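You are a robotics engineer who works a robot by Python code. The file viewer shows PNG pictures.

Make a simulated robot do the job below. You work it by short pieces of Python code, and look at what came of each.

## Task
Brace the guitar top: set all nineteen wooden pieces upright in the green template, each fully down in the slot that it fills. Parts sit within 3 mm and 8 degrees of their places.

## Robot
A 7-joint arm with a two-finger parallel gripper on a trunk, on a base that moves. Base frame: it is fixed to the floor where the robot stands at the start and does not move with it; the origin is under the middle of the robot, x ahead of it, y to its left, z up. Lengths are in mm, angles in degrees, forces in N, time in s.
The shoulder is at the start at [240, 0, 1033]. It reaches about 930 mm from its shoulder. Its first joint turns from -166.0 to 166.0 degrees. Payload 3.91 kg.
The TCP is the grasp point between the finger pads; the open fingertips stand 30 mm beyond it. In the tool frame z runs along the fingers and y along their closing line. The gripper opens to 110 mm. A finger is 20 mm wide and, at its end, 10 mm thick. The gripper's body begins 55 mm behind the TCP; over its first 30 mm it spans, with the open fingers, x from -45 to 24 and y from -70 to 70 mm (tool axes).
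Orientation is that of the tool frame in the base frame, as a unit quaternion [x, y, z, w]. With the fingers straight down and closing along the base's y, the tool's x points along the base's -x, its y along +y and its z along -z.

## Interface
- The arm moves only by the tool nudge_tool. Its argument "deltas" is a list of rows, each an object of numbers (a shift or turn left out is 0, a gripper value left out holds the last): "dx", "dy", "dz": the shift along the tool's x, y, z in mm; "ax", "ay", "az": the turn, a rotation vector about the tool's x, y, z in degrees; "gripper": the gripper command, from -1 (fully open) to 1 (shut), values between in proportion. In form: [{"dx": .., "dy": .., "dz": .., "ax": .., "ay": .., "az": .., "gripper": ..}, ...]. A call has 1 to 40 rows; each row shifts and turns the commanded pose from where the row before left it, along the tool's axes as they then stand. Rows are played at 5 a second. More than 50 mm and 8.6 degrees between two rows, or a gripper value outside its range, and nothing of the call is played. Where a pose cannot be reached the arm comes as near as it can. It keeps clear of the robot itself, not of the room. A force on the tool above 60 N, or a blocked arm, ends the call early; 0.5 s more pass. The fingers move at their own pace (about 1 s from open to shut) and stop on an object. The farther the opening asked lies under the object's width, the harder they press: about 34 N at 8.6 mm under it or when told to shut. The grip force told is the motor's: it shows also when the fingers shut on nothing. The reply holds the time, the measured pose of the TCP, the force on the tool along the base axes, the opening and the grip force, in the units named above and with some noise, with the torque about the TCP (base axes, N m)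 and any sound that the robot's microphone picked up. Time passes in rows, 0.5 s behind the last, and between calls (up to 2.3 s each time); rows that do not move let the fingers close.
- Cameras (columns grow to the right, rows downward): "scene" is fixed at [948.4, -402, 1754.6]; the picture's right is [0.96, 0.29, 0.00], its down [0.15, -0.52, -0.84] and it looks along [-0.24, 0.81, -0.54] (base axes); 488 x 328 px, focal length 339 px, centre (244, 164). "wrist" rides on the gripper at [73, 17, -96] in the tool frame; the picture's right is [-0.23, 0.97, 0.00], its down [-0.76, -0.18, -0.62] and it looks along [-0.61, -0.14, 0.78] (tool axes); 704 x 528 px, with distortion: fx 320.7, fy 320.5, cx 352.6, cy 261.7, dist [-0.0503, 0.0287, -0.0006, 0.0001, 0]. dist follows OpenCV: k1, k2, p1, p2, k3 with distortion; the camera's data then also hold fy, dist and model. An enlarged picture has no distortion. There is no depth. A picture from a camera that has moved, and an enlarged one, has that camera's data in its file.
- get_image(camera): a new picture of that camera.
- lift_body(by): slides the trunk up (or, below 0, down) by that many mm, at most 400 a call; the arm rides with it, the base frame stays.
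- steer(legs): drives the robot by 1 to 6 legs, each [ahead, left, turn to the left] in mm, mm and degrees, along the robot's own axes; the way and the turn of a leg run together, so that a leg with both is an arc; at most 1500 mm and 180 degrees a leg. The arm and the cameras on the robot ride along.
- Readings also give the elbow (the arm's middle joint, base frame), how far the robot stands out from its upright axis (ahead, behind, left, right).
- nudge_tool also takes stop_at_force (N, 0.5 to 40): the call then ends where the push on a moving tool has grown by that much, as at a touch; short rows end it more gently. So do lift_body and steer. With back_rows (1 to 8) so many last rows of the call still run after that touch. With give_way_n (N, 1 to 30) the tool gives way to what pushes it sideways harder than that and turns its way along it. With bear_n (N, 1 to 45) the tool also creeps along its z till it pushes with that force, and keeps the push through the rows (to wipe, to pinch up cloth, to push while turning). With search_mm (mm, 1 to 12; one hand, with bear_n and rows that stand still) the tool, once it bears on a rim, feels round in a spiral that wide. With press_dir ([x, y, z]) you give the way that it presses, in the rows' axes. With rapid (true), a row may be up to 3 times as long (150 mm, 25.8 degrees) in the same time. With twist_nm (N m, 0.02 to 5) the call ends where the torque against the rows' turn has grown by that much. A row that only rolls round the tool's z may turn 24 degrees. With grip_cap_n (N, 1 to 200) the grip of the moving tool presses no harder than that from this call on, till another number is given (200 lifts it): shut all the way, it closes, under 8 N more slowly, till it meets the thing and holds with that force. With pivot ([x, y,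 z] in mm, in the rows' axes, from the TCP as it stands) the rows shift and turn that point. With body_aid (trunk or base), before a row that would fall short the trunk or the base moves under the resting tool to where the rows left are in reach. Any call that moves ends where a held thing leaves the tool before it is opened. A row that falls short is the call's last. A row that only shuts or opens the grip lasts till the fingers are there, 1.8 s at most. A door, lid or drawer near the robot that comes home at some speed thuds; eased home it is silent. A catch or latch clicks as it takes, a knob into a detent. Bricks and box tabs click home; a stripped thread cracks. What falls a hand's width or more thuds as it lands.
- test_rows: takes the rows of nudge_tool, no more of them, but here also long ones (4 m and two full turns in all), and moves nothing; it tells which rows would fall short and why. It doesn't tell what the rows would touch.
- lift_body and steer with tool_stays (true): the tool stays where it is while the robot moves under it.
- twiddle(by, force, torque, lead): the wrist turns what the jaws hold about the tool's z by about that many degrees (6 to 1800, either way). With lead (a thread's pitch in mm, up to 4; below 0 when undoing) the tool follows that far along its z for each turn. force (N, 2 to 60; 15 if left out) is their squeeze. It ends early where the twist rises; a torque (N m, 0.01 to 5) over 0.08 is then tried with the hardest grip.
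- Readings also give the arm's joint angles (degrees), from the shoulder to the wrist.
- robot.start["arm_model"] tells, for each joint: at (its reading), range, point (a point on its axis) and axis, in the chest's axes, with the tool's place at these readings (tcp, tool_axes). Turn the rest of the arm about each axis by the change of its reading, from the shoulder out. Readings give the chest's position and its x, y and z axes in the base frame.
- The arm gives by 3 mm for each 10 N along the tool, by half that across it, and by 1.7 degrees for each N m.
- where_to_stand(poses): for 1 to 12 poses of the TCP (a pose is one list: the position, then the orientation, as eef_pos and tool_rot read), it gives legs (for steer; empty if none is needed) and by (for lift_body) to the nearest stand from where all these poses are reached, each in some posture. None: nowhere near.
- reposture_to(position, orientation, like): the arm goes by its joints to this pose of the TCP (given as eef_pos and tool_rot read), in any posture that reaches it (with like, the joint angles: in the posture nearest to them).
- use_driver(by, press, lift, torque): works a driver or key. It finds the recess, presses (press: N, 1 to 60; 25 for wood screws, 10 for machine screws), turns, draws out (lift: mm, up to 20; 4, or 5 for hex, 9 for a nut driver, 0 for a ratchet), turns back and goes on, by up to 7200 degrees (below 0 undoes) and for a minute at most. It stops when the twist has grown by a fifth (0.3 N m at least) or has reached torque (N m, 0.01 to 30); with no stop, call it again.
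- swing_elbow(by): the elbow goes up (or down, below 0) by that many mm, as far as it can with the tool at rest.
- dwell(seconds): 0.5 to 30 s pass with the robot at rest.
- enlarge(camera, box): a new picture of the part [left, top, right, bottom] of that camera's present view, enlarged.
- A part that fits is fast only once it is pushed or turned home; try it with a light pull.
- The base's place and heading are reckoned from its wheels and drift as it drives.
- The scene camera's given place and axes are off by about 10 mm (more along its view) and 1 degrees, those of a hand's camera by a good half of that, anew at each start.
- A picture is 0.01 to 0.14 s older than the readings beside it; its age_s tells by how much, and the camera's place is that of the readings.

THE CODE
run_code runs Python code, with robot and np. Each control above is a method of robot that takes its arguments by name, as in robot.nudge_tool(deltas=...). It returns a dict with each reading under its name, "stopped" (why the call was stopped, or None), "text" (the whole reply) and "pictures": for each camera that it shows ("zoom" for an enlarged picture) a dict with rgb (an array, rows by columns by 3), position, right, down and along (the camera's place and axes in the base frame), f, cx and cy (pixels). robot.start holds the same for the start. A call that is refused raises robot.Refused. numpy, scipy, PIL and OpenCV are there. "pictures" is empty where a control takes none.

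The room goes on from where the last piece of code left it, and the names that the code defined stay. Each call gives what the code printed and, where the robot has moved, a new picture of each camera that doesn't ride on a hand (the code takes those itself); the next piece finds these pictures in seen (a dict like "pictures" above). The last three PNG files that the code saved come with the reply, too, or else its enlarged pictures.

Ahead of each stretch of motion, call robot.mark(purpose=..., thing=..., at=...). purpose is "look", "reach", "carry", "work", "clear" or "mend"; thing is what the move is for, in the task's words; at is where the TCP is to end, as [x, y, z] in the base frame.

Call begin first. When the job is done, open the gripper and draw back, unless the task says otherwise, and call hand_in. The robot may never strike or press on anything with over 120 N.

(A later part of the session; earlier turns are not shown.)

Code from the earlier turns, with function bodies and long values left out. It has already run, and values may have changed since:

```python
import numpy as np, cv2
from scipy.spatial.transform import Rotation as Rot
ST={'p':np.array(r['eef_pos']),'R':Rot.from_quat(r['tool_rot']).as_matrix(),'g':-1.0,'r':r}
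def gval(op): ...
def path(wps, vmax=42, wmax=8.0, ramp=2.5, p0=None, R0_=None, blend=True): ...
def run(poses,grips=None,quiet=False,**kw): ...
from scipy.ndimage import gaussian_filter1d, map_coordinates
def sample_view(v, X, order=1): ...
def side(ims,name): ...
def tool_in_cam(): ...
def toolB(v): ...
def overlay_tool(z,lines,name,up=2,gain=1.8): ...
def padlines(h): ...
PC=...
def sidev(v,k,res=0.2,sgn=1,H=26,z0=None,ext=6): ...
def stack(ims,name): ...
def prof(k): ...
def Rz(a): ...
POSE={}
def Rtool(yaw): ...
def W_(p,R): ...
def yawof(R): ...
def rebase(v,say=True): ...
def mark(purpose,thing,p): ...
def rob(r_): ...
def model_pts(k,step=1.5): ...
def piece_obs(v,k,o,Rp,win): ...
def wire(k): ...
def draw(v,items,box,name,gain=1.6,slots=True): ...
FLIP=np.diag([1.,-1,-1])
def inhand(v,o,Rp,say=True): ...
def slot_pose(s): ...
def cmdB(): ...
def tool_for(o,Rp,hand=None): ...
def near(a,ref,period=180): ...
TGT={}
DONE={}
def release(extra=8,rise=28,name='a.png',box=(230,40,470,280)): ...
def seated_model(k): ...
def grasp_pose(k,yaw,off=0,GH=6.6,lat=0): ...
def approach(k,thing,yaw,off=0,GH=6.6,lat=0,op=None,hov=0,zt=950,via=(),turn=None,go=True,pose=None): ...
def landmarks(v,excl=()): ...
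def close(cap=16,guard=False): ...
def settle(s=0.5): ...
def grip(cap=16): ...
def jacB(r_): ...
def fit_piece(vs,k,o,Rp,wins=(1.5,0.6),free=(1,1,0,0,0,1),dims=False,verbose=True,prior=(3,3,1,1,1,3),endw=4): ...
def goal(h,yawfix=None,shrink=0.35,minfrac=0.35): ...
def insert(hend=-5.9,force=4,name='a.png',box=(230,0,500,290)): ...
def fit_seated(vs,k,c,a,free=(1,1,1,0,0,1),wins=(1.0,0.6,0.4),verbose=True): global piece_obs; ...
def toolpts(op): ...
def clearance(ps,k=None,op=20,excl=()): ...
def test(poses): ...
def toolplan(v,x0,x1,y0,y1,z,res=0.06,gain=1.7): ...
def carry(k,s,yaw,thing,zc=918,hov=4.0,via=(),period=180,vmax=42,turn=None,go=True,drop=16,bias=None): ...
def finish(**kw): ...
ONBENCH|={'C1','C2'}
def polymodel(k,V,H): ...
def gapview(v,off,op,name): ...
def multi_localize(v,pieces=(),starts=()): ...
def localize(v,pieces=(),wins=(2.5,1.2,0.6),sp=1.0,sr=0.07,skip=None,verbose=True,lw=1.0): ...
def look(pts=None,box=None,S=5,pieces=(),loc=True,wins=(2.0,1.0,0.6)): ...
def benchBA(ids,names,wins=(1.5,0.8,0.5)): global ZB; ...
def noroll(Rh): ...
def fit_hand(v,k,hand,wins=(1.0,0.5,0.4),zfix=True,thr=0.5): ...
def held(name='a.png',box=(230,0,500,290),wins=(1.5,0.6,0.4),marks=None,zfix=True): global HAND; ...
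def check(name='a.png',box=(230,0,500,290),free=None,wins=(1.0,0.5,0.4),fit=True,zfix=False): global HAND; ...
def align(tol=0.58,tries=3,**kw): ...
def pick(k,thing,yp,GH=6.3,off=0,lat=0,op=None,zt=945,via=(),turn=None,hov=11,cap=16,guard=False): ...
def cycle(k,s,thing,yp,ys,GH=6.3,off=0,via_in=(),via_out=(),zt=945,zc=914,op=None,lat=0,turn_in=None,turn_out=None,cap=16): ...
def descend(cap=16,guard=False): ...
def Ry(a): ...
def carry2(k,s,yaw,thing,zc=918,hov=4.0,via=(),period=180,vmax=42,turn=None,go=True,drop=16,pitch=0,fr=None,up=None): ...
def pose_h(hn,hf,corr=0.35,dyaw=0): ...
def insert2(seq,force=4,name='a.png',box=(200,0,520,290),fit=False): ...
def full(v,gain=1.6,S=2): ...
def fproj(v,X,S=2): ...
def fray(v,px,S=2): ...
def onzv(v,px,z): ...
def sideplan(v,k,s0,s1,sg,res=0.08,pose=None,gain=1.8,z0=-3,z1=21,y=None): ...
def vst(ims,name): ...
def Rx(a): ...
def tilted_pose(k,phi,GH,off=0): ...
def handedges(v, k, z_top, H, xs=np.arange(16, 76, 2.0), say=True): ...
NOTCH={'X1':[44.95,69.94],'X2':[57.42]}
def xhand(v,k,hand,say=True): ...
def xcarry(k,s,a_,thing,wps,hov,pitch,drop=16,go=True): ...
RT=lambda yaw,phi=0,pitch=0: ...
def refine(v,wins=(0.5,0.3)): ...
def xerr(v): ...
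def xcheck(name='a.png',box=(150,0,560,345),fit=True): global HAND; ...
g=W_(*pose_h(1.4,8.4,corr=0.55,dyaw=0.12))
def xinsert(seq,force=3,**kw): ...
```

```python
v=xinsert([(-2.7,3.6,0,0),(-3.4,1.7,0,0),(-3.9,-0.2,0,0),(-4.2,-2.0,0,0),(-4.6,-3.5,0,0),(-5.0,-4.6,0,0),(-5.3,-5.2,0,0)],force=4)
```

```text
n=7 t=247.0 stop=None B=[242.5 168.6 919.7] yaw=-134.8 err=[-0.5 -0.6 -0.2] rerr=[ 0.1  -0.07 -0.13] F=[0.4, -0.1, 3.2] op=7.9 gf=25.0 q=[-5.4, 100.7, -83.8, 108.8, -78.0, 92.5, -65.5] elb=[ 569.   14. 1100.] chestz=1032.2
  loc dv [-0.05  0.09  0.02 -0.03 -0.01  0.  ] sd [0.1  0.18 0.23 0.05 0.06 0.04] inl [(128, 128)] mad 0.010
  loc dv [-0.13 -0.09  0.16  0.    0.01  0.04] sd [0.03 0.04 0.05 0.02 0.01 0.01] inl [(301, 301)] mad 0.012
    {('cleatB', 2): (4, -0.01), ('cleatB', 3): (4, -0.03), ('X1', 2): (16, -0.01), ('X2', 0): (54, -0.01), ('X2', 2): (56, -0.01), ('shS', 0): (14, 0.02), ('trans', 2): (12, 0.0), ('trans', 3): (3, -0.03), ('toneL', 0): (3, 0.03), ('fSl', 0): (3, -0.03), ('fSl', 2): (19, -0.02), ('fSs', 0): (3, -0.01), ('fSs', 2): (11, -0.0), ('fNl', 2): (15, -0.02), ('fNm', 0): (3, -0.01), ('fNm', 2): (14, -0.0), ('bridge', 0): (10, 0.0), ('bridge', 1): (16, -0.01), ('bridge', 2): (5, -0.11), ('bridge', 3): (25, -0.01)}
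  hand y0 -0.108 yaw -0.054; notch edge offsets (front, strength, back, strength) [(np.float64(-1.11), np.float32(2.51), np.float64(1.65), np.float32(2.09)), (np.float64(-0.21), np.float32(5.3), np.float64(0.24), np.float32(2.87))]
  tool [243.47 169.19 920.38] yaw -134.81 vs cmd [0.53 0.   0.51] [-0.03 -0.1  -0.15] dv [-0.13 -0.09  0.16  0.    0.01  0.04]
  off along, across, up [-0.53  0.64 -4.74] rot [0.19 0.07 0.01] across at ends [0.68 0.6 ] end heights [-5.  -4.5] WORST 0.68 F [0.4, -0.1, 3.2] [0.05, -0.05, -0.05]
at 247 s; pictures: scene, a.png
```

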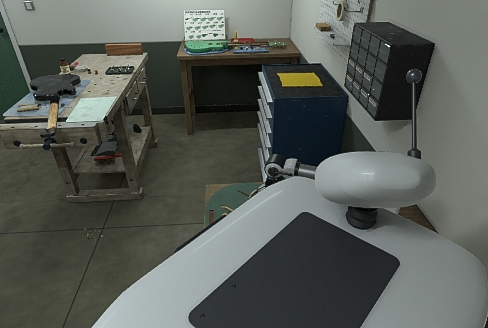

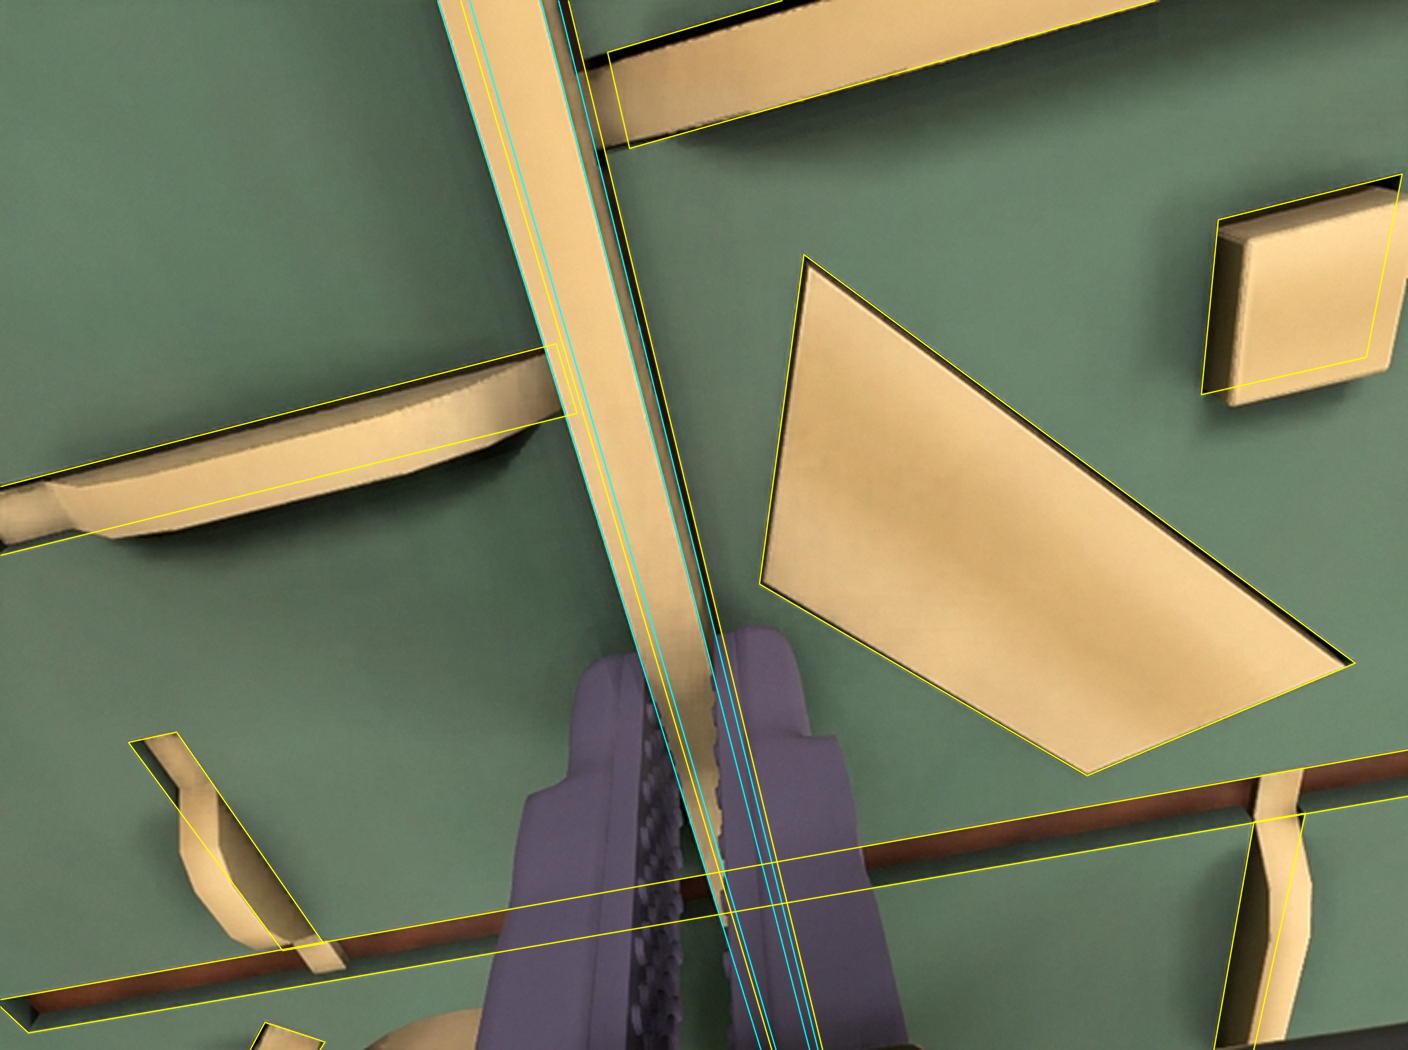

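```python
p,R=cmdB(); g=W_(p+[-0.5,0,0.3],R); run([g,g]); v=xcheck(name=None)
def xrelease(extra=7,rise=28,name='a.png',box=(100,0,620,385)):
    k=TGT['k']; p,R=cmdB(); mark('clear',TGT['thing'],p+[0,0,rise])
    ps=[(ST['p'],ST['R'])]+path([W_(p+[0,0,rise],R)],vmax=16,ramp=1.5)
    r=run(ps,grips=[gval(PC[k][4]+extra)]+[None]*len(ps))
    v=look(); refine(v); rebase(v)
    o,Rp=fit_seated(v,k,TGT['c'],TGT['a'],free=(0,1,0,0,0,1)); DONE[k]=(TGT['s'],o,Rp); draw(v,[(k,o,Rp)],box,name); return v
v=xrelease()
o,Rp=DONE['X1'][1:]
def topplan(v,k,pose,s0,s1,z=17.5,res=0.06,gain=1.6,w=9):
    o,Rp=pose; ss,yy=np.meshgrid(np.arange(s0,s1,res),np.arange(w,-w,-res)); X=o+np.stack([ss,yy,np.full(ss.shape,z)],-1)@Rp.T
    im=np.ascontiguousarray(np.clip(np.nan_to_num(sample_view(v,X))*gain,0,255).astype(np.uint8))
    for s in np.arange(np.ceil(s0/5)*5,s1,5):
        x=int(round((s-s0)/res)); cv2.line(im,(x,im.shape[0]-12),(x,im.shape[0]),(0,255,255),1); cv2.putText(im,str(int(s)),(x+2,im.shape[0]-14),0,0.4,(255,255,255),1)
    return im
vst([topplan(v,'X1',(o,Rp),-70,-10),sideplan(v,'X1',20,80,-1,res=0.06,pose=(o,Rp),gain=2.5)],'b.png')
```

```text
n=2 t=247.5 stop=None B=[242.1 168.7 919.8] yaw=-134.8 err=[-0.9 -0.5 -0.9] rerr=[ 0.15 -0.06  0.03] F=[0.7, 0.9, 3.1] op=7.9 gf=25.8 q=[-5.5, 100.7, -83.8, 108.7, -77.9, 92.6, -65.4] elb=[ 565.   12. 1105.] chestz=1032.2
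  loc dv [-0.09  0.07  0.02 -0.03 -0.    0.  ] sd [0.1  0.18 0.23 0.05 0.06 0.04] inl [(127, 127)] mad 0.008
  loc dv [-0.16 -0.11  0.16  0.    0.01  0.04] sd [0.03 0.04 0.05 0.02 0.01 0.01] inl [(300, 300)] mad 0.012
    {('cleatB', 2): (4, -0.01), ('cleatB', 3): (4, -0.02), ('X1', 2): (16, -0.01), ('X2', 0): (54, -0.01), ('X2', 2): (56, -0.01), ('shS', 0): (14, 0.02), ('trans', 2): (12, 0.0), ('trans', 3): (3, -0.02), ('toneL', 0): (3, 0.04), ('fSl', 0): (4, -0.03), ('fSl', 2): (20, -0.02), ('fSs', 0): (3, -0.01), ('fSs', 2): (11, -0.0), ('fNl', 2): (14, -0.02), ('fNm', 0): (3, -0.01), ('fNm', 2): (14, 0.0), ('bridge', 0): (10, 0.01), ('bridge', 1): (16, -0.02), ('bridge', 2): (4, -0.11), ('bridge', 3): (25, -0.01)}
  hand y0 -0.115 yaw -0.050; notch edge offsets (front, strength, back, strength) [(np.float64(-0.18), np.float32(1.78), np.float64(0.54), np.float32(1.42)), (np.float64(-1.41), np.float32(5.62), np.float64(0.3), np.float32(3.13))]
  tool [243.11 169.32 920.39] yaw -134.82 vs cmd [ 0.13  0.13 -0.29] [-0.07 -0.05 -0.01] dv [-0.16 -0.11  0.16  0.    0.01  0.04]
  off along, across, up [-0.37  0.35 -4.73] rot [ 0.28  0.06 -0.01] across at ends [0.33 0.38] end heights [-4.9 -4.5] WORST 0.38 F [0.7, 0.9, 3.1] [0.04, -0.04, -0.01]
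n=5 t=249.4 stop=None B=[242.5 169.1 947.3] yaw=-134.8 err=[-0.6 -0.2 -1.1] rerr=[0.19 0.02 0.04] F=[-0.1, -0.4, -0.1] op=16.0 gf=0.2 q=[-5.7, 102.7, -81.3, 107.4, -75.3, 94.5, -65.8] elb=[ 566.   12. 1114.] chestz=1032.1
  loc dv [-1.36  0.55 -0.62 -0.07 -0.01 -0.04] sd [0.12 0.19 0.23 0.05 0.05 0.03] inl [(142, 142)] mad 0.012
  loc dv [-1.29  0.66 -0.54 -0.1   0.02 -0.05] sd [0.03 0.04 0.04 0.01 0.01 0.01] inl [(357, 357)] mad 0.013
    {('cleatB', 2): (4, -0.01), ('cleatB', 3): (4, -0.04), ('X1', 2): (21, -0.0), ('X2', 0): (58, -0.0), ('X2', 2): (61, -0.01), ('shN', 3): (3, -0.05), ('shS', 0): (14, 0.02), ('trans', 2): (23, 0.07), ('trans', 3): (3, -0.02), ('toneL', 0): (5, 0.02), ('fSl', 0): (4, -0.02), ('fSl', 2): (20, -0.02), ('fSs', 0): (4, -0.0), ('fSs', 2): (11, -0.01), ('fNs', 2): (3, 0.01), ('fNl', 0): (3, 0.0), ('fNl', 2): (19, -0.01), ('fNm', 0): (4, -0.02), ('fNm', 2): (14, 0.01), ('bridge', 0): (10, -0.01), ('bridge', 1): (16, -0.01), ('bridge', 2): (7, -0.06), ('bridge', 3): (25, -0.01)}
  tool [242.35 169.16 947.71] yaw -134.80 vs cmd [-0.75 -0.16 -0.68] [ 0.02 -0.01  0.02] dv [-1.29  0.66 -0.54 -0.1   0.02 -0.05]
  X1 o [242.67 169.22 881.17] yaw -134.75 inl [(115, 116, -0.04), (68, 69, -0.05), (0, 0, None), (0, 0, None)] 
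  seated X1 : along, across, above floor [ 0.  -0.2  0. ] rot [0.   0.   0.01]
at 249 s; pictures: scene, a.png, b.png
```

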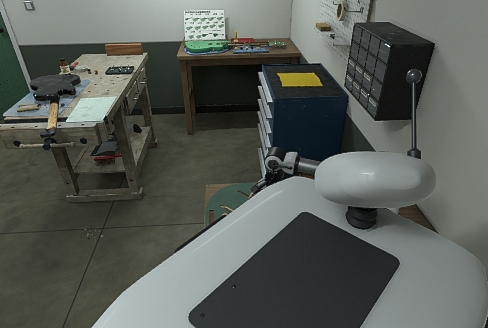

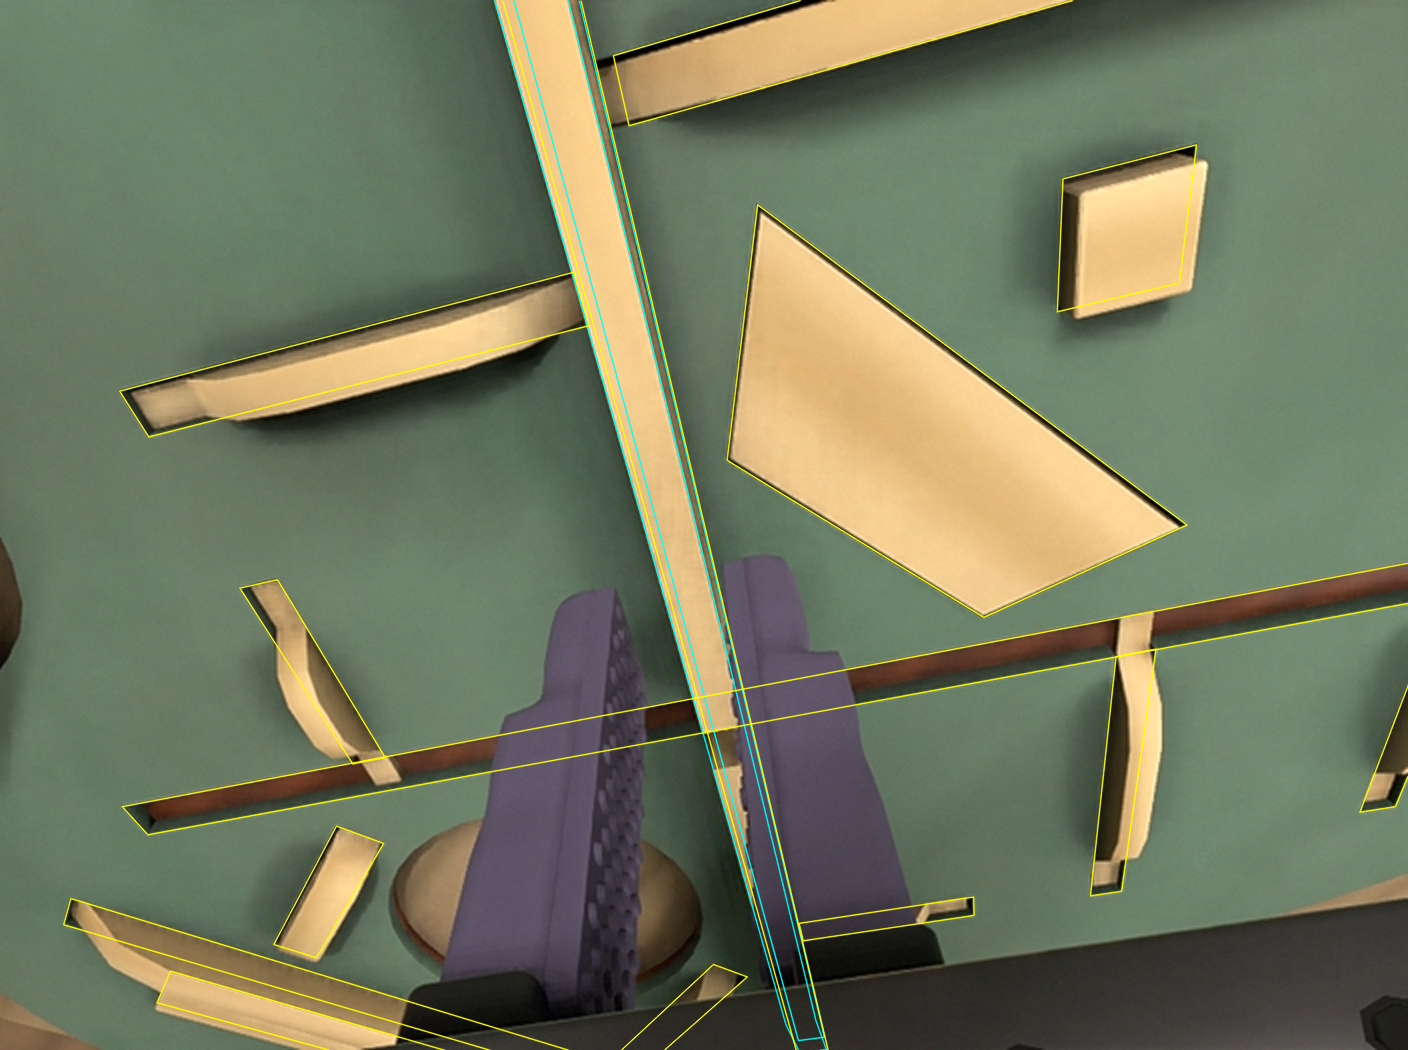

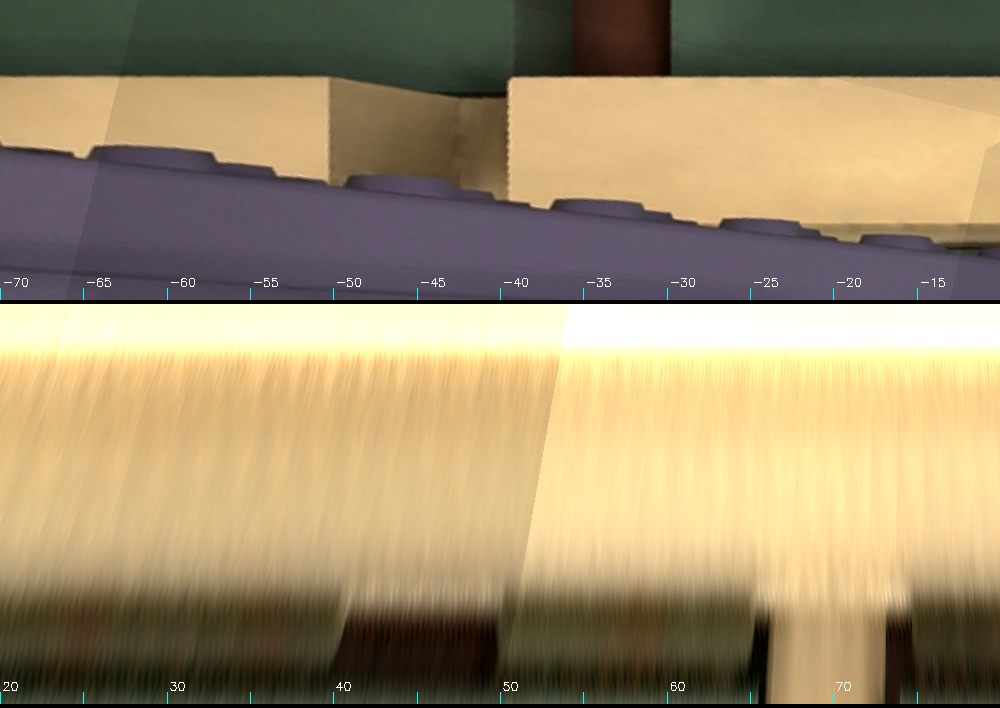

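```python
r=approach('X2','X brace with the notch underneath',90,off=0,GH=8.7,op=22,zt=952,hov=14,turn=-133)
if r is not None and not r['stopped']:
    settle(); v=look(pieces=['X2'],wins=(2.5,1.2,0.6)); rebase(v)
    draw(v,[('X2',*POSE['X2'])],(100,0,620,385),'a.png',slots=False)
    vst([sideplan(v,'X2',-60,80,-1,res=0.1,gain=2.6)],'b.png')
    print(grasp_pose('X2',90,0,8.7)[0])
```

```text
clearance {'TB': 96.5, 'NB': 93.3, 'wall': 74.9, 'cab': 106.3}
n=20 t=253.9 stop=None B=[708.2 219.4 912.8] yaw=92.0 err=[ 0.6 -1.1 -0.2] rerr=[-0.16  0.38  0.13] F=[0.2, 0.1, 0.4] op=21.8 gf=0.0 q=[27.3, 102.3, -92.6, 75.8, -77.1, 90.6, 0.9] elb=[ 694. -144. 1103.] chestz=1030.8
  loc dv [-0.81 -0.63  0.2  -0.    0.01  0.01] sd [0.29 0.34 0.32 0.07 0.07 0.06] inl [(8, 8), (340, 346)] mad 0.135
  tool [708.   220.54 913.05] yaw 92.04 vs cmd [0.42 0.12 0.1 ] [-0.04  0.42  0.13] dv [-0.81 -0.63  0.2  -0.    0.01  0.01]
[707.58 220.42 898.96]
at 254 s; pictures: scene, a.png, b.png
```

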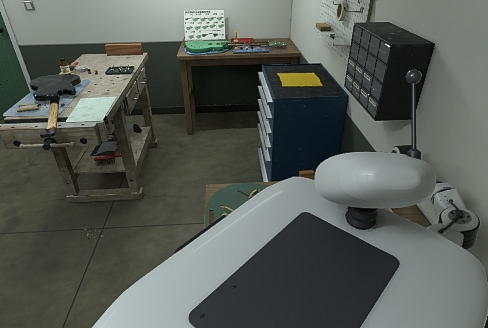

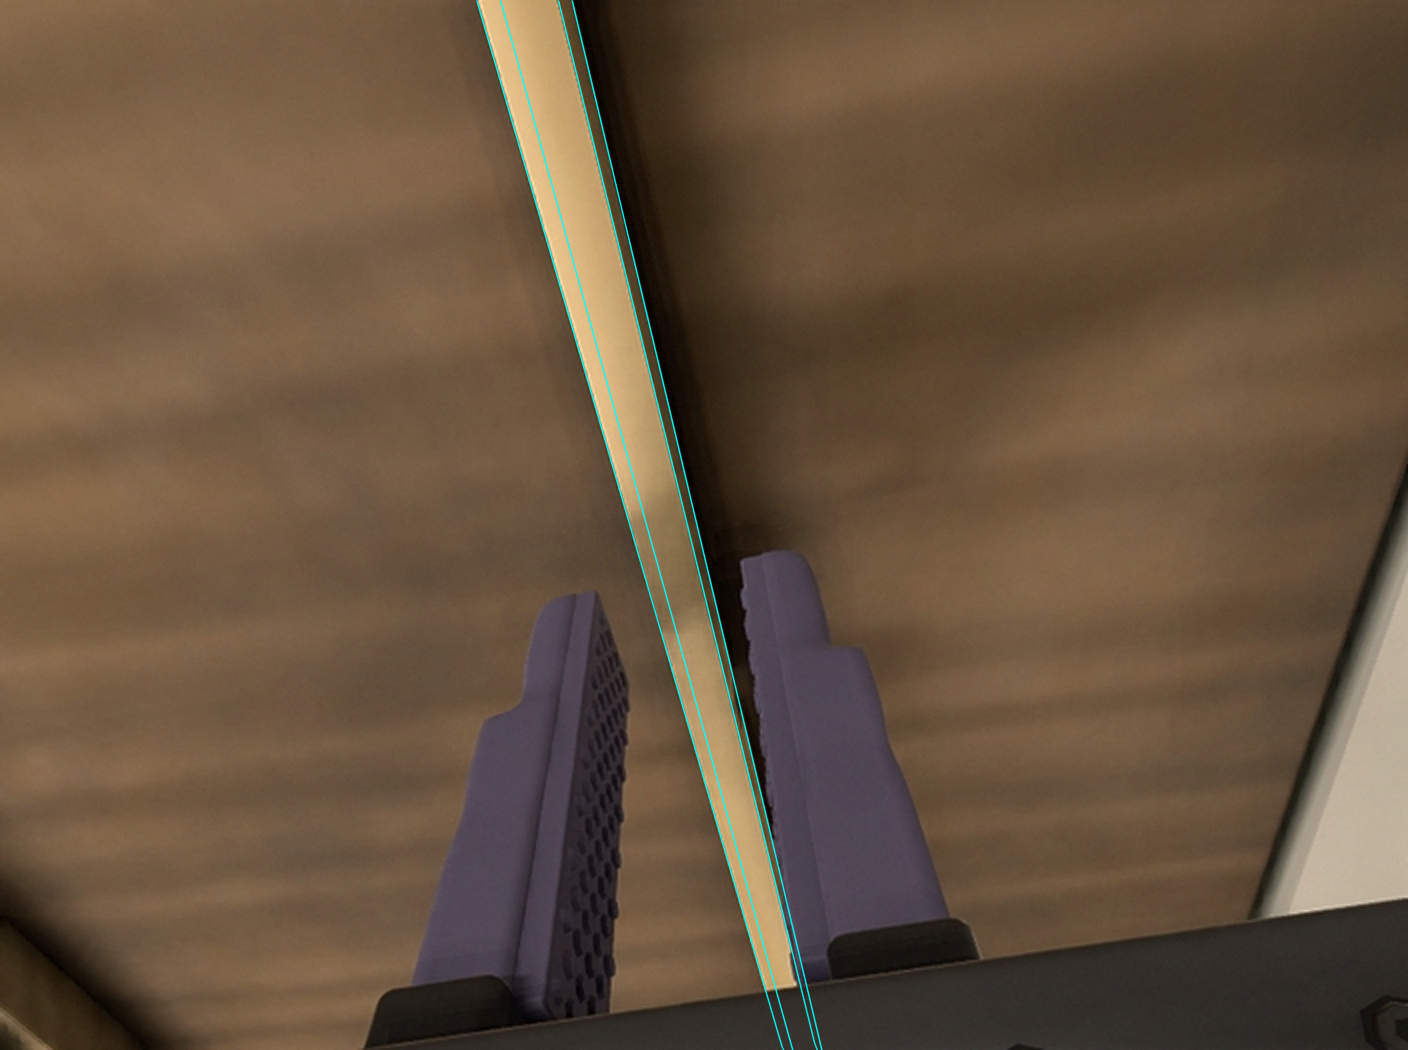

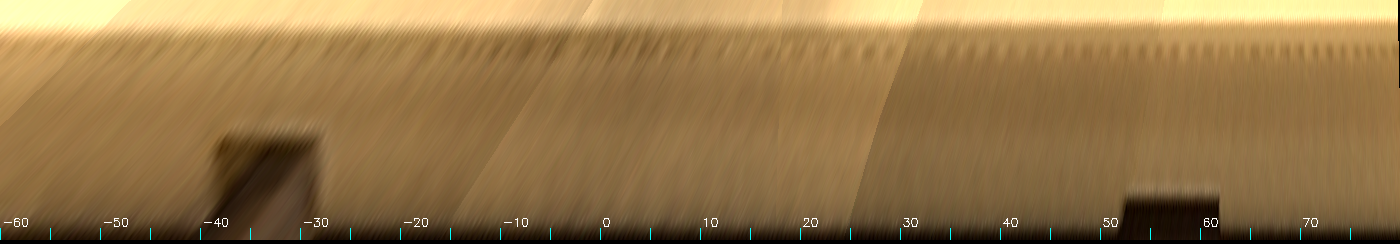

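```python
r=descend(cap=24)
ONBENCH.discard('X2'); v=look(loc=False); v['dv']=np.r_[v['dv'][:3]*0.5,0,0,0]; pt,Rt=toolB(v); rebase(v)
o,Rp=POSE['X2']; d=Rt.T@(o-pt); rv=np.degrees(Rot.from_matrix(Rt.T@Rz(yawof(Rt))@FLIP).as_rotvec()); print('by survey',d,rv)
for z in (38.2,38.7,39.2): print(z); handedges(v,'X2',z-17.5,17.5)
vst([sideplan(v,'X2',10,80,-1,res=0.06,pose=(pt+Rt@np.array([0,-0.08,38.7]),Rt@FLIP),gain=3)],'a.png')
```

```text
n=5 t=257.0 stop=None B=[706.6 219.5 897.2] yaw=92.1 err=[-1.4 -1.  -1.9] rerr=[0.03 0.01 0.1 ] F=[0.2, 0.0, 0.2] op=8.3 gf=19.8 q=[27.3, 101.2, -93.4, 76.3, -77.9, 89.4, 1.2] elb=[ 697. -138. 1097.] chestz=1030.8
  tool [708.71 221.16 898.5 ] yaw 92.09 vs cmd [ 0.75  0.63 -0.61] [ 0.05 -0.03  0.06] dv [-0.75 -0.63  0.61  0.    0.    0.  ]
by survey [-0.71 -0.9  38.25] [-0.38 -0.02  0.  ]
38.2
  edge 1 y(0) -4.576 y(45) -4.803 slope deg -0.289 mad 0.001
  edge 2 y(0) 4.120 y(45) 3.861 slope deg -0.329 mad 0.005
  edge 3 y(0) 5.954 y(45) 5.722 slope deg -0.294 mad 0.003
  width 8.664 centre -0.471 side 1.861 (expect 1.541)
38.7
  edge 1 y(0) -4.670 y(45) -4.897 slope deg -0.289 mad 0.001
  edge 2 y(0) 3.953 y(45) 3.886 slope deg -0.085 mad 0.026
  edge 3 y(0) 5.908 y(45) 5.677 slope deg -0.294 mad 0.004
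  width 8.783 centre -0.505 side 1.791 (expect 1.535)
39.2
  edge 1 y(0) -4.764 y(45) -4.991 slope deg -0.289 mad 0.002
  edge 2 y(0) 3.910 y(45) 3.853 slope deg -0.072 mad 0.022
  edge 3 y(0) 5.863 y(45) 5.632 slope deg -0.294 mad 0.003
  width 8.844 centre -0.569 side 1.779 (expect 1.529)
at 257 s; pictures: scene, a.png
```

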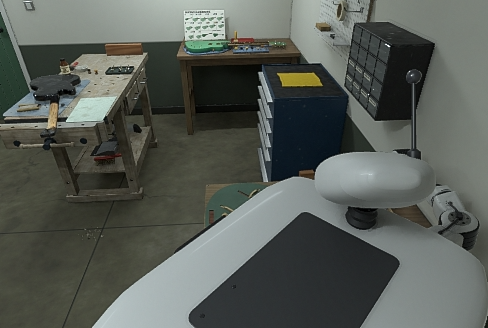

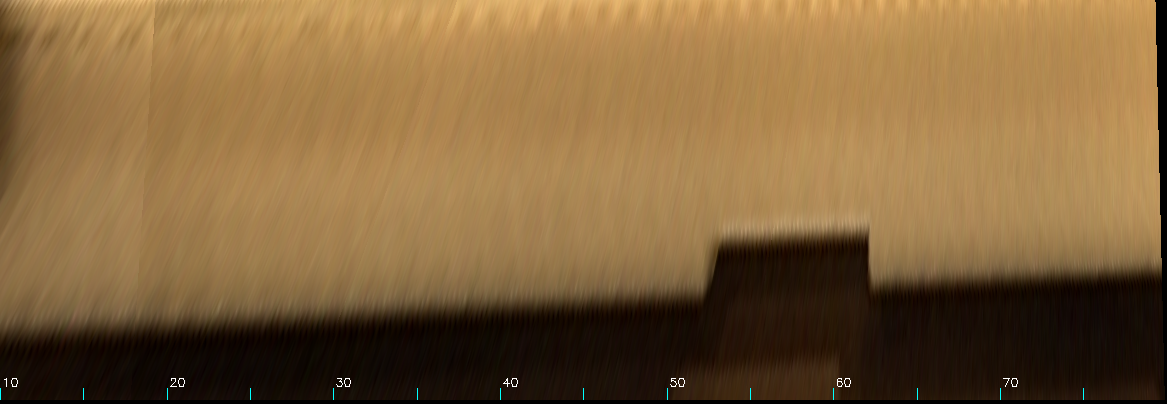

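```python
v=look(loc=False); v['dv']=np.r_[v['dv'][:3]*0.5,0,0,0]; pt,Rt=toolB(v); print(pt,yawof(Rt))
rv=np.degrees(Rot.from_matrix(Rt.T@Rz(yawof(Rt))@FLIP).as_rotvec()); print(rv)
for z in (37.7,38.2,38.7): print(z); handedges(v,'X2',z-17.5,17.5)
vst([sideplan(v,'X2',10,80,-1,res=0.06,pose=(pt+Rt@np.array([0,-0.08,38.2]),Rt@FLIP),gain=3)],'a.png')
side([toolplan(v,-20,80,-12,12,38.2-17.5,res=0.08)],'b.png')
```

```text
[709.09 221.47 898.19] 92.09470883921838
[-0.38 -0.02  0.  ]
37.7
  edge 1 y(0) -4.482 y(45) -4.709 slope deg -0.290 mad 0.002
  edge 2 y(0) 4.186 y(45) 3.911 slope deg -0.350 mad 0.005
  edge 3 y(0) 5.997 y(45) 5.767 slope deg -0.293 mad 0.003
  width 8.620 centre -0.399 side 1.856 (expect 1.548)
38.2
  edge 1 y(0) -4.576 y(45) -4.803 slope deg -0.289 mad 0.001
  edge 2 y(0) 4.121 y(45) 3.861 slope deg -0.332 mad 0.005
  edge 3 y(0) 5.951 y(45) 5.721 slope deg -0.293 mad 0.003
  width 8.664 centre -0.471 side 1.861 (expect 1.541)
38.7
  edge 1 y(0) -4.670 y(45) -4.897 slope deg -0.289 mad 0.001
  edge 2 y(0) 3.957 y(45) 3.883 slope deg -0.095 mad 0.029
  edge 3 y(0) 5.905 y(45) 5.676 slope deg -0.292 mad 0.003
  width 8.780 centre -0.507 side 1.793 (expect 1.535)
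at 257 s; pictures: a.png, b.png
```

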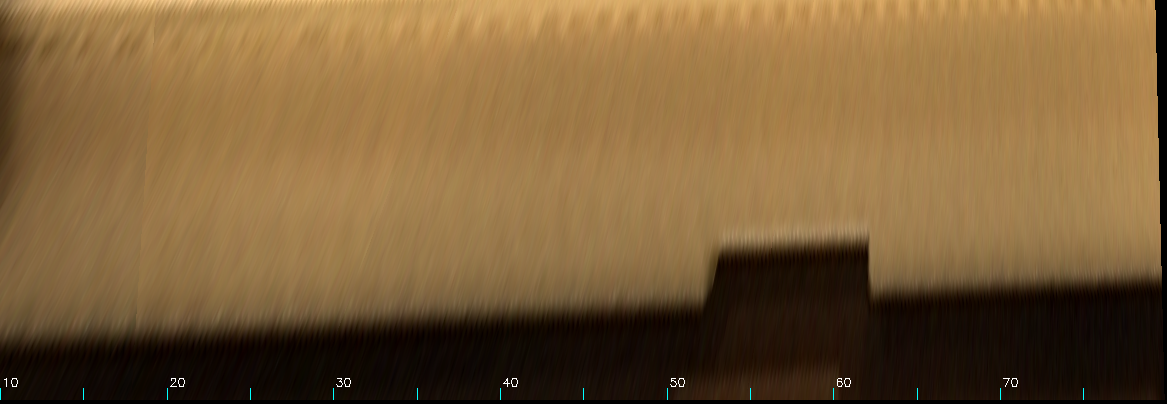

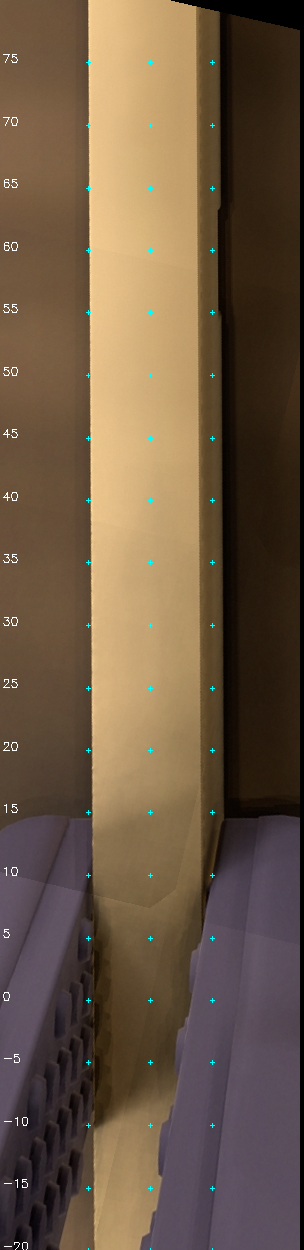

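```python
def xhand(v,k,hand,say=True):
    t,Rh=hand; H=17.5; W=PC[k][4]; pt,Rt=toolB(v); c,_=tool_in_cam()
    rv=np.degrees(Rot.from_matrix(Rh@FLIP).as_rotvec()); z0=(t+Rh@np.array([-t[0],0,0]))[2]; dzdx=Rh[2,0]
    F_=handedges(v,k,z0-H,H,say=say); est=[]
    for j,hh,sg in((0,H,1),(2,0,-1)):
        ys=[]
        for x in (16,74):
            yy=F_[j,0]+F_[j,1]*x; sc=(z0-hh+dzdx*x-c[2])/(z0-H-c[2]); ys.append((c[0]+(x-c[0])*sc,c[1]+(yy-c[1])*sc+sg*(W/2-0.02)))
        sl_=(ys[1][1]-ys[0][1])/(ys[1][0]-ys[0][0]); est.append((ys[0][1]-sl_*ys[0][0],sl_))
    y0,sl_=np.array([0.4,0.6])@np.array(est)
    Rh=Rot.from_rotvec(np.radians([0,rv[1],np.degrees(sl_)])).as_matrix()@FLIP; t=np.array([t[0],y0+sl_*t[0],t[2]])
    o,Rp=pt+Rt@t,Rt@Rh; offs=[]
    for s0 in NOTCH[k]:
        ss=np.arange(s0-9,s0+9,0.03); S_,Z_=np.meshgrid(ss,np.linspace(1.0,2.4,8)); col=sample_view(v,o+np.stack([S_,np.full(S_.shape,-W/2),Z_],-1)@Rp.T).mean(0)
        g=np.nan_to_num(np.linalg.norm(gaussian_filter1d(col,4,axis=0,order=1),axis=1))
        m=np.where(np.abs(ss-s0-4.95)<2)[0]; j=m[np.argmax(g[m])]; m=np.where(np.abs(ss-s0+4.95)<2)[0]; j2=m[np.argmax(g[m])]
        offs.append(np.round([ss[j]-s0-4.95,g[j],ss[j2]-s0+4.95,g[j2]],2))
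    print('  hand y0 %.3f yaw %.3f'%(y0,np.degrees(sl_)),'top/bottom',[(round(a,2),round(np.degrees(b),3)) for a,b in est],'notch',offs)
    return t,Rh
HAND=xhand(v,'X2',(np.array([-0.05,-0.08,37.5]),FLIP.copy()))
p0,R0_=cmdB()
wps=[(p0+[0,0,24],R0_),(np.array([690,212,950.]),RT(97)),(np.array([580,180,966.]),RT(121,0,0.4)),(np.array([440,185,968.]),RT(132,0,0.7)),(np.array([275,220,962.]),RT(135,0,0.9))]
r=xcarry('X2','X2',135,'X brace with the notch underneath',wps,13.0,0.9,drop=12,go=False)
```

```text
edge 1 y(0) -4.446 y(45) -4.672 slope deg -0.288 mad 0.002
  edge 2 y(0) 4.206 y(45) 3.932 slope deg -0.349 mad 0.003
  edge 3 y(0) 6.016 y(45) 5.785 slope deg -0.294 mad 0.003
  width 8.604 centre -0.370 side 1.853 (expect 1.550)
  hand y0 -0.009 yaw -0.291 top/bottom [(np.float64(-0.03), np.float64(-0.288)), (np.float64(0.0), np.float64(-0.294))] notch [array([-0.51,  5.07,  0.06,  1.95])]
  clearance {'TB': 71.4, 'NB': 33.1, 'wall': 73.0, 'cab': 108.8}
every row is in reach
[709. 221. 905.] 92 [701. 416. 866.] [716.  26. 865.]
[708. 221. 926.] 93 [699. 416. 886.] [717.  26. 886.]
[689. 211. 950.] 97 [664. 405. 910.] [714.  18. 911.]
[661. 200. 958.] 104 [613. 389. 918.] [709.  11. 919.]
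[629. 190. 963.] 111 [558. 371. 922.] [699.   8. 924.]
[594. 182. 965.] 118 [503. 354. 924.] [687.  10. 927.]
[556. 178. 967.] 123 [449. 341. 925.] [662.  15. 928.]
[514. 178. 967.] 126 [399. 335. 926.] [630.  21. 929.]
[473. 181. 968.] 129 [349. 331. 926.] [597.  30. 930.]
[431. 186. 968.] 132 [301. 331. 926.] [562.  41. 930.]
[390. 194. 968.] 133 [258. 337. 925.] [524.  51. 930.]
[350. 203. 967.] 134 [216. 344. 924.] [485.  62. 929.]
[309. 213. 965.] 134 [174. 352. 922.] [446.  73. 927.]
[276. 220. 962.] 135 [138. 357. 919.] [414.  82. 925.]
[257. 223. 954.] 135 [120. 361. 911.] [395.  85. 917.]
[251. 224. 951.] 135 [114. 362. 908.] [389.  86. 914.]
[251. 224. 946.] 135 [114. 362. 903.] [389.  86. 909.]
[251. 224. 942.] 135 [114. 362. 899.] [389.  86. 905.]
[251. 224. 940.] 135 [114. 362. 897.] [389.  86. 903.]
[251. 224. 939.] 135 [114. 362. 896.] [389.  86. 902.]
[251. 224. 939.] 135 [114. 362. 896.] [389.  86. 902.]
[251. 224. 939.] 135 [114. 362. 896.] [389.  86. 902.]
at 257 s; pictures: scene
```

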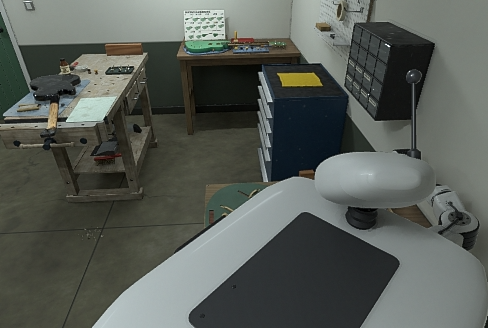

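```python
HAND=xhand(v,'X2',(np.array([-0.45,-0.08,37.5]),FLIP.copy()),say=False)
wps[2]=(np.array([580,176,966.]),RT(122,0,0.4)); wps[3]=(np.array([440,182,968.]),RT(132.5,0,0.7))
r=xcarry('X2','X2',135,'X brace with the notch underneath',wps,13.0,0.9,drop=12)
if r is not None and not r['stopped']: v=xcheck()
```

```text
hand y0 -0.009 yaw -0.291 top/bottom [(np.float64(-0.03), np.float64(-0.288)), (np.float64(0.0), np.float64(-0.294))] notch [array([-0.12,  5.05,  0.48,  1.95])]
  clearance {'TB': 71.4, 'NB': 38.7, 'wall': 72.9, 'cab': 109.0}
every row is in reach
n=23 t=261.7 stop=None B=[250.  224.3 935.3] yaw=134.3 err=[-0.7 -0.2 -3.6] rerr=[ 0.35 -0.35 -0.6 ] F=[-0.8, 0.3, -0.5] op=8.3 gf=19.8 q=[-9.4, 108.8, -90.8, 96.2, -71.6, 88.3, 15.3] elb=[ 538.   16. 1149.] chestz=1030.8
  loc dv [ 1.22  0.27 -0.8   0.09 -0.09 -0.04] sd [0.13 0.11 0.14 0.05 0.05 0.01] inl [(94, 94)] mad 0.009
  loc dv [ 1.01  0.35 -0.87  0.05 -0.15 -0.03] sd [0.03 0.03 0.03 0.01 0.01 0.01] inl [(272, 274)] mad 0.017
    {('cleatB', 0): (4, -0.02), ('cleatB', 1): (4, -0.01), ('X1', 2): (71, 0.01), ('X2', 0): (18, 0.05), ('shN', 2): (11, -0.01), ('trans', 2): (29, -0.01), ('toneL', 2): (27, -0.02), ('toneS', 2): (7, 0.05), ('fSm', 2): (3, 0.0), ('fSs', 2): (3, 0.02), ('fNs', 0): (5, 0.01), ('fNs', 2): (3, -0.05), ('fNl', 0): (12, -0.06), ('fNl', 2): (5, -0.03), ('bridge', 1): (16, -0.01), ('bridge', 2): (10, 0.01), ('bridge', 3): (25, -0.0)}
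  hand y0 -0.001 yaw -0.212 top/bottom [(np.float64(-0.03), np.float64(-0.208)), (np.float64(0.02), np.float64(-0.214))] notch [array([-0.39,  6.21,  0.39,  4.22])]
  tool [249.85 225.67 936.16] yaw 134.42 vs cmd [-0.81  1.09 -2.71] [ 0.23 -0.35 -0.51] dv [ 1.01  0.35 -0.87  0.05 -0.15 -0.03]
  off along, across, up [ 1.28 -0.46 13.15] rot [-0.41  0.98 -0.6 ] across at ends [-2.37  1.44] end heights [10.  16.3] WORST 2.37 F [-0.8, 0.3, -0.5] [0.01, 0.01, 0.0]
at 262 s; pictures: scene, a.png
```

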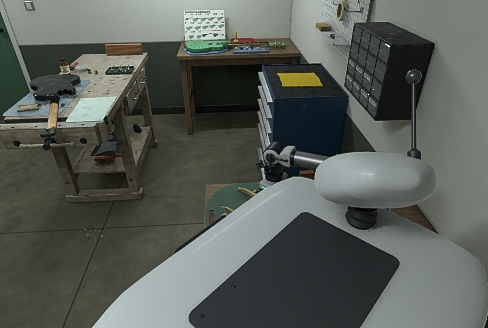

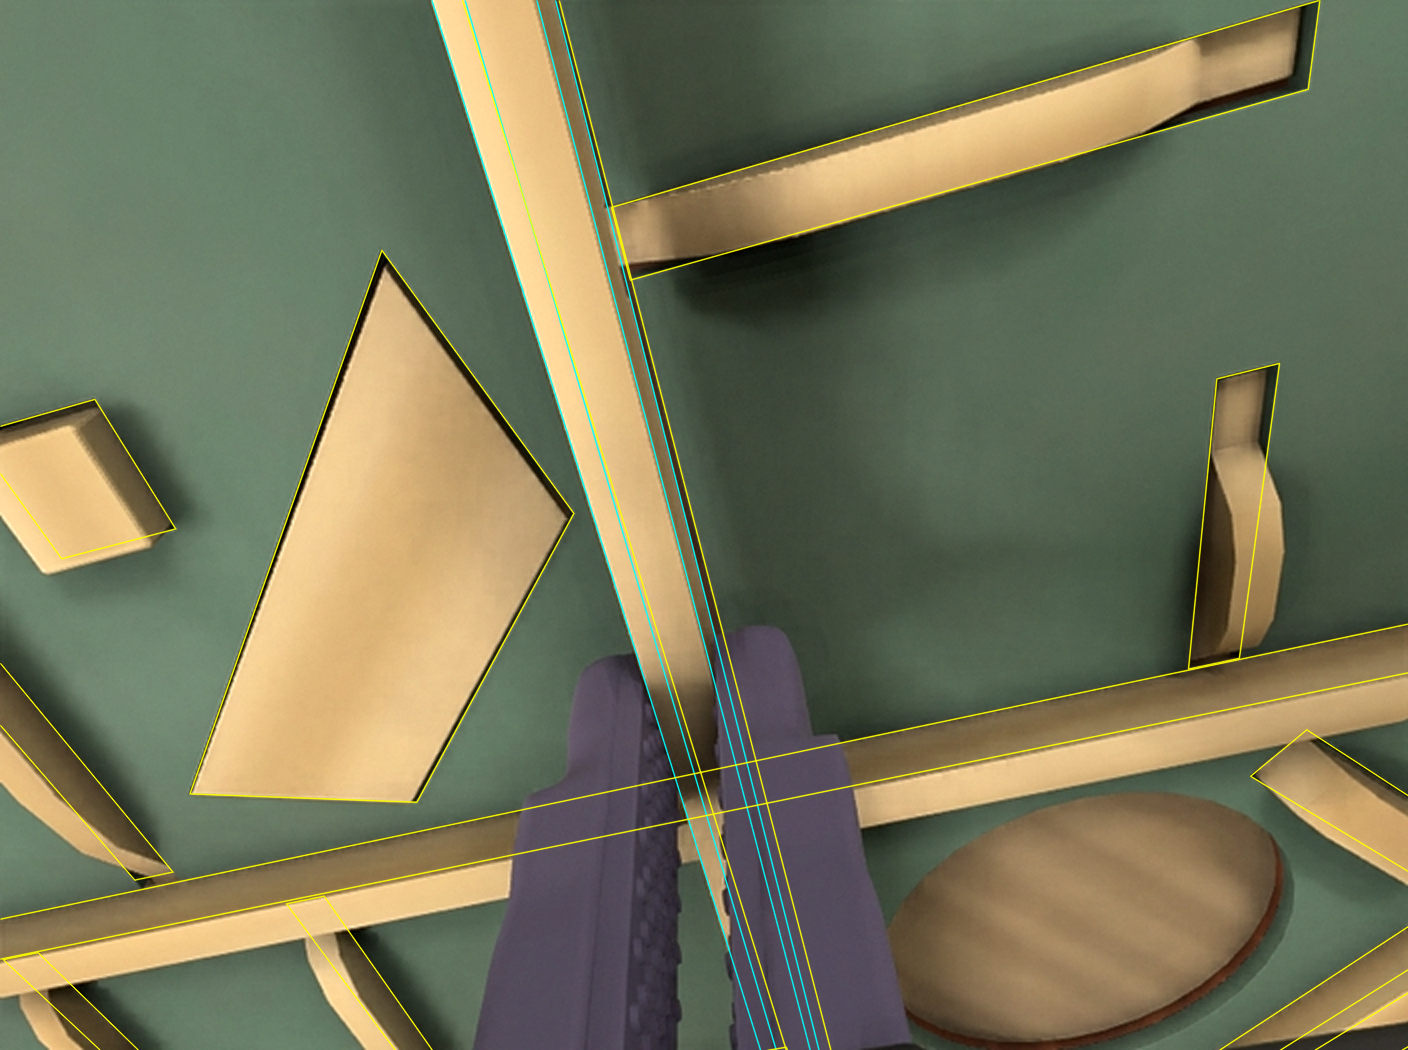

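```python
HAND=(HAND[0]+[-0.05,0,0],HAND[1])
seq=[(8.8,15.1,0.5,0.15),(6.5,12.8,0.65,0.2),(4.5,10.8,0.65,0.2),(3.8,10.1,0.65,0.2)]
v=xinsert(seq,force=3)
```

```text
n=4 t=262.7 stop=None B=[249.  224.7 929.6] yaw=134.8 err=[-1.2 -0.2 -0.4] rerr=[ 0.01 -0.1   0.19] F=[-0.4, -0.1, 0.8] op=8.3 gf=19.8 q=[-9.3, 108.4, -91.2, 96.7, -72.1, 87.8, 15.0] elb=[ 540.   15. 1144.] chestz=1030.8
  loc dv [-0.27  0.46  0.13 -0.05  0.06  0.04] sd [0.13 0.11 0.14 0.05 0.05 0.01] inl [(88, 88)] mad 0.009
  loc dv [-0.36  0.56  0.03 -0.09  0.01  0.03] sd [0.03 0.03 0.03 0.01 0.01 0.01] inl [(261, 263)] mad 0.015
    {('cleatB', 0): (4, -0.01), ('cleatB', 1): (4, 0.01), ('X1', 2): (70, 0.01), ('X2', 0): (15, -0.02), ('shN', 2): (12, -0.0), ('trans', 2): (25, -0.01), ('toneL', 2): (22, -0.02), ('toneS', 2): (9, 0.02), ('fSm', 2): (3, 0.01), ('fSs', 2): (3, 0.01), ('fNs', 0): (6, -0.03), ('fNs', 2): (3, -0.02), ('fNl', 0): (13, -0.06), ('fNl', 2): (5, -0.03), ('bridge', 1): (16, 0.0), ('bridge', 2): (10, 0.03), ('bridge', 3): (25, -0.01)}
  hand y0 0.002 yaw -0.201 top/bottom [(np.float64(-0.03), np.float64(-0.196)), (np.float64(0.02), np.float64(-0.203))] notch [array([-0.03,  7.2 ,  0.45,  4.09])]
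  tool [249.78 224.94 929.96] yaw 134.94 vs cmd [-0.42  0.05  0.01] [ 0.01 -0.01  0.32] dv [-0.36  0.56  0.03 -0.09  0.01  0.03]
  off along, across, up [0.77 0.08 6.96] rot [-0.43  0.99 -0.09] across at ends [-0.22  0.38] end heights [ 3.8 10.1] WORST 0.77 F [-0.4, -0.1, 0.8] [-0.01, 0.01, 0.02]
at 263 s; pictures: scene, a.png
```

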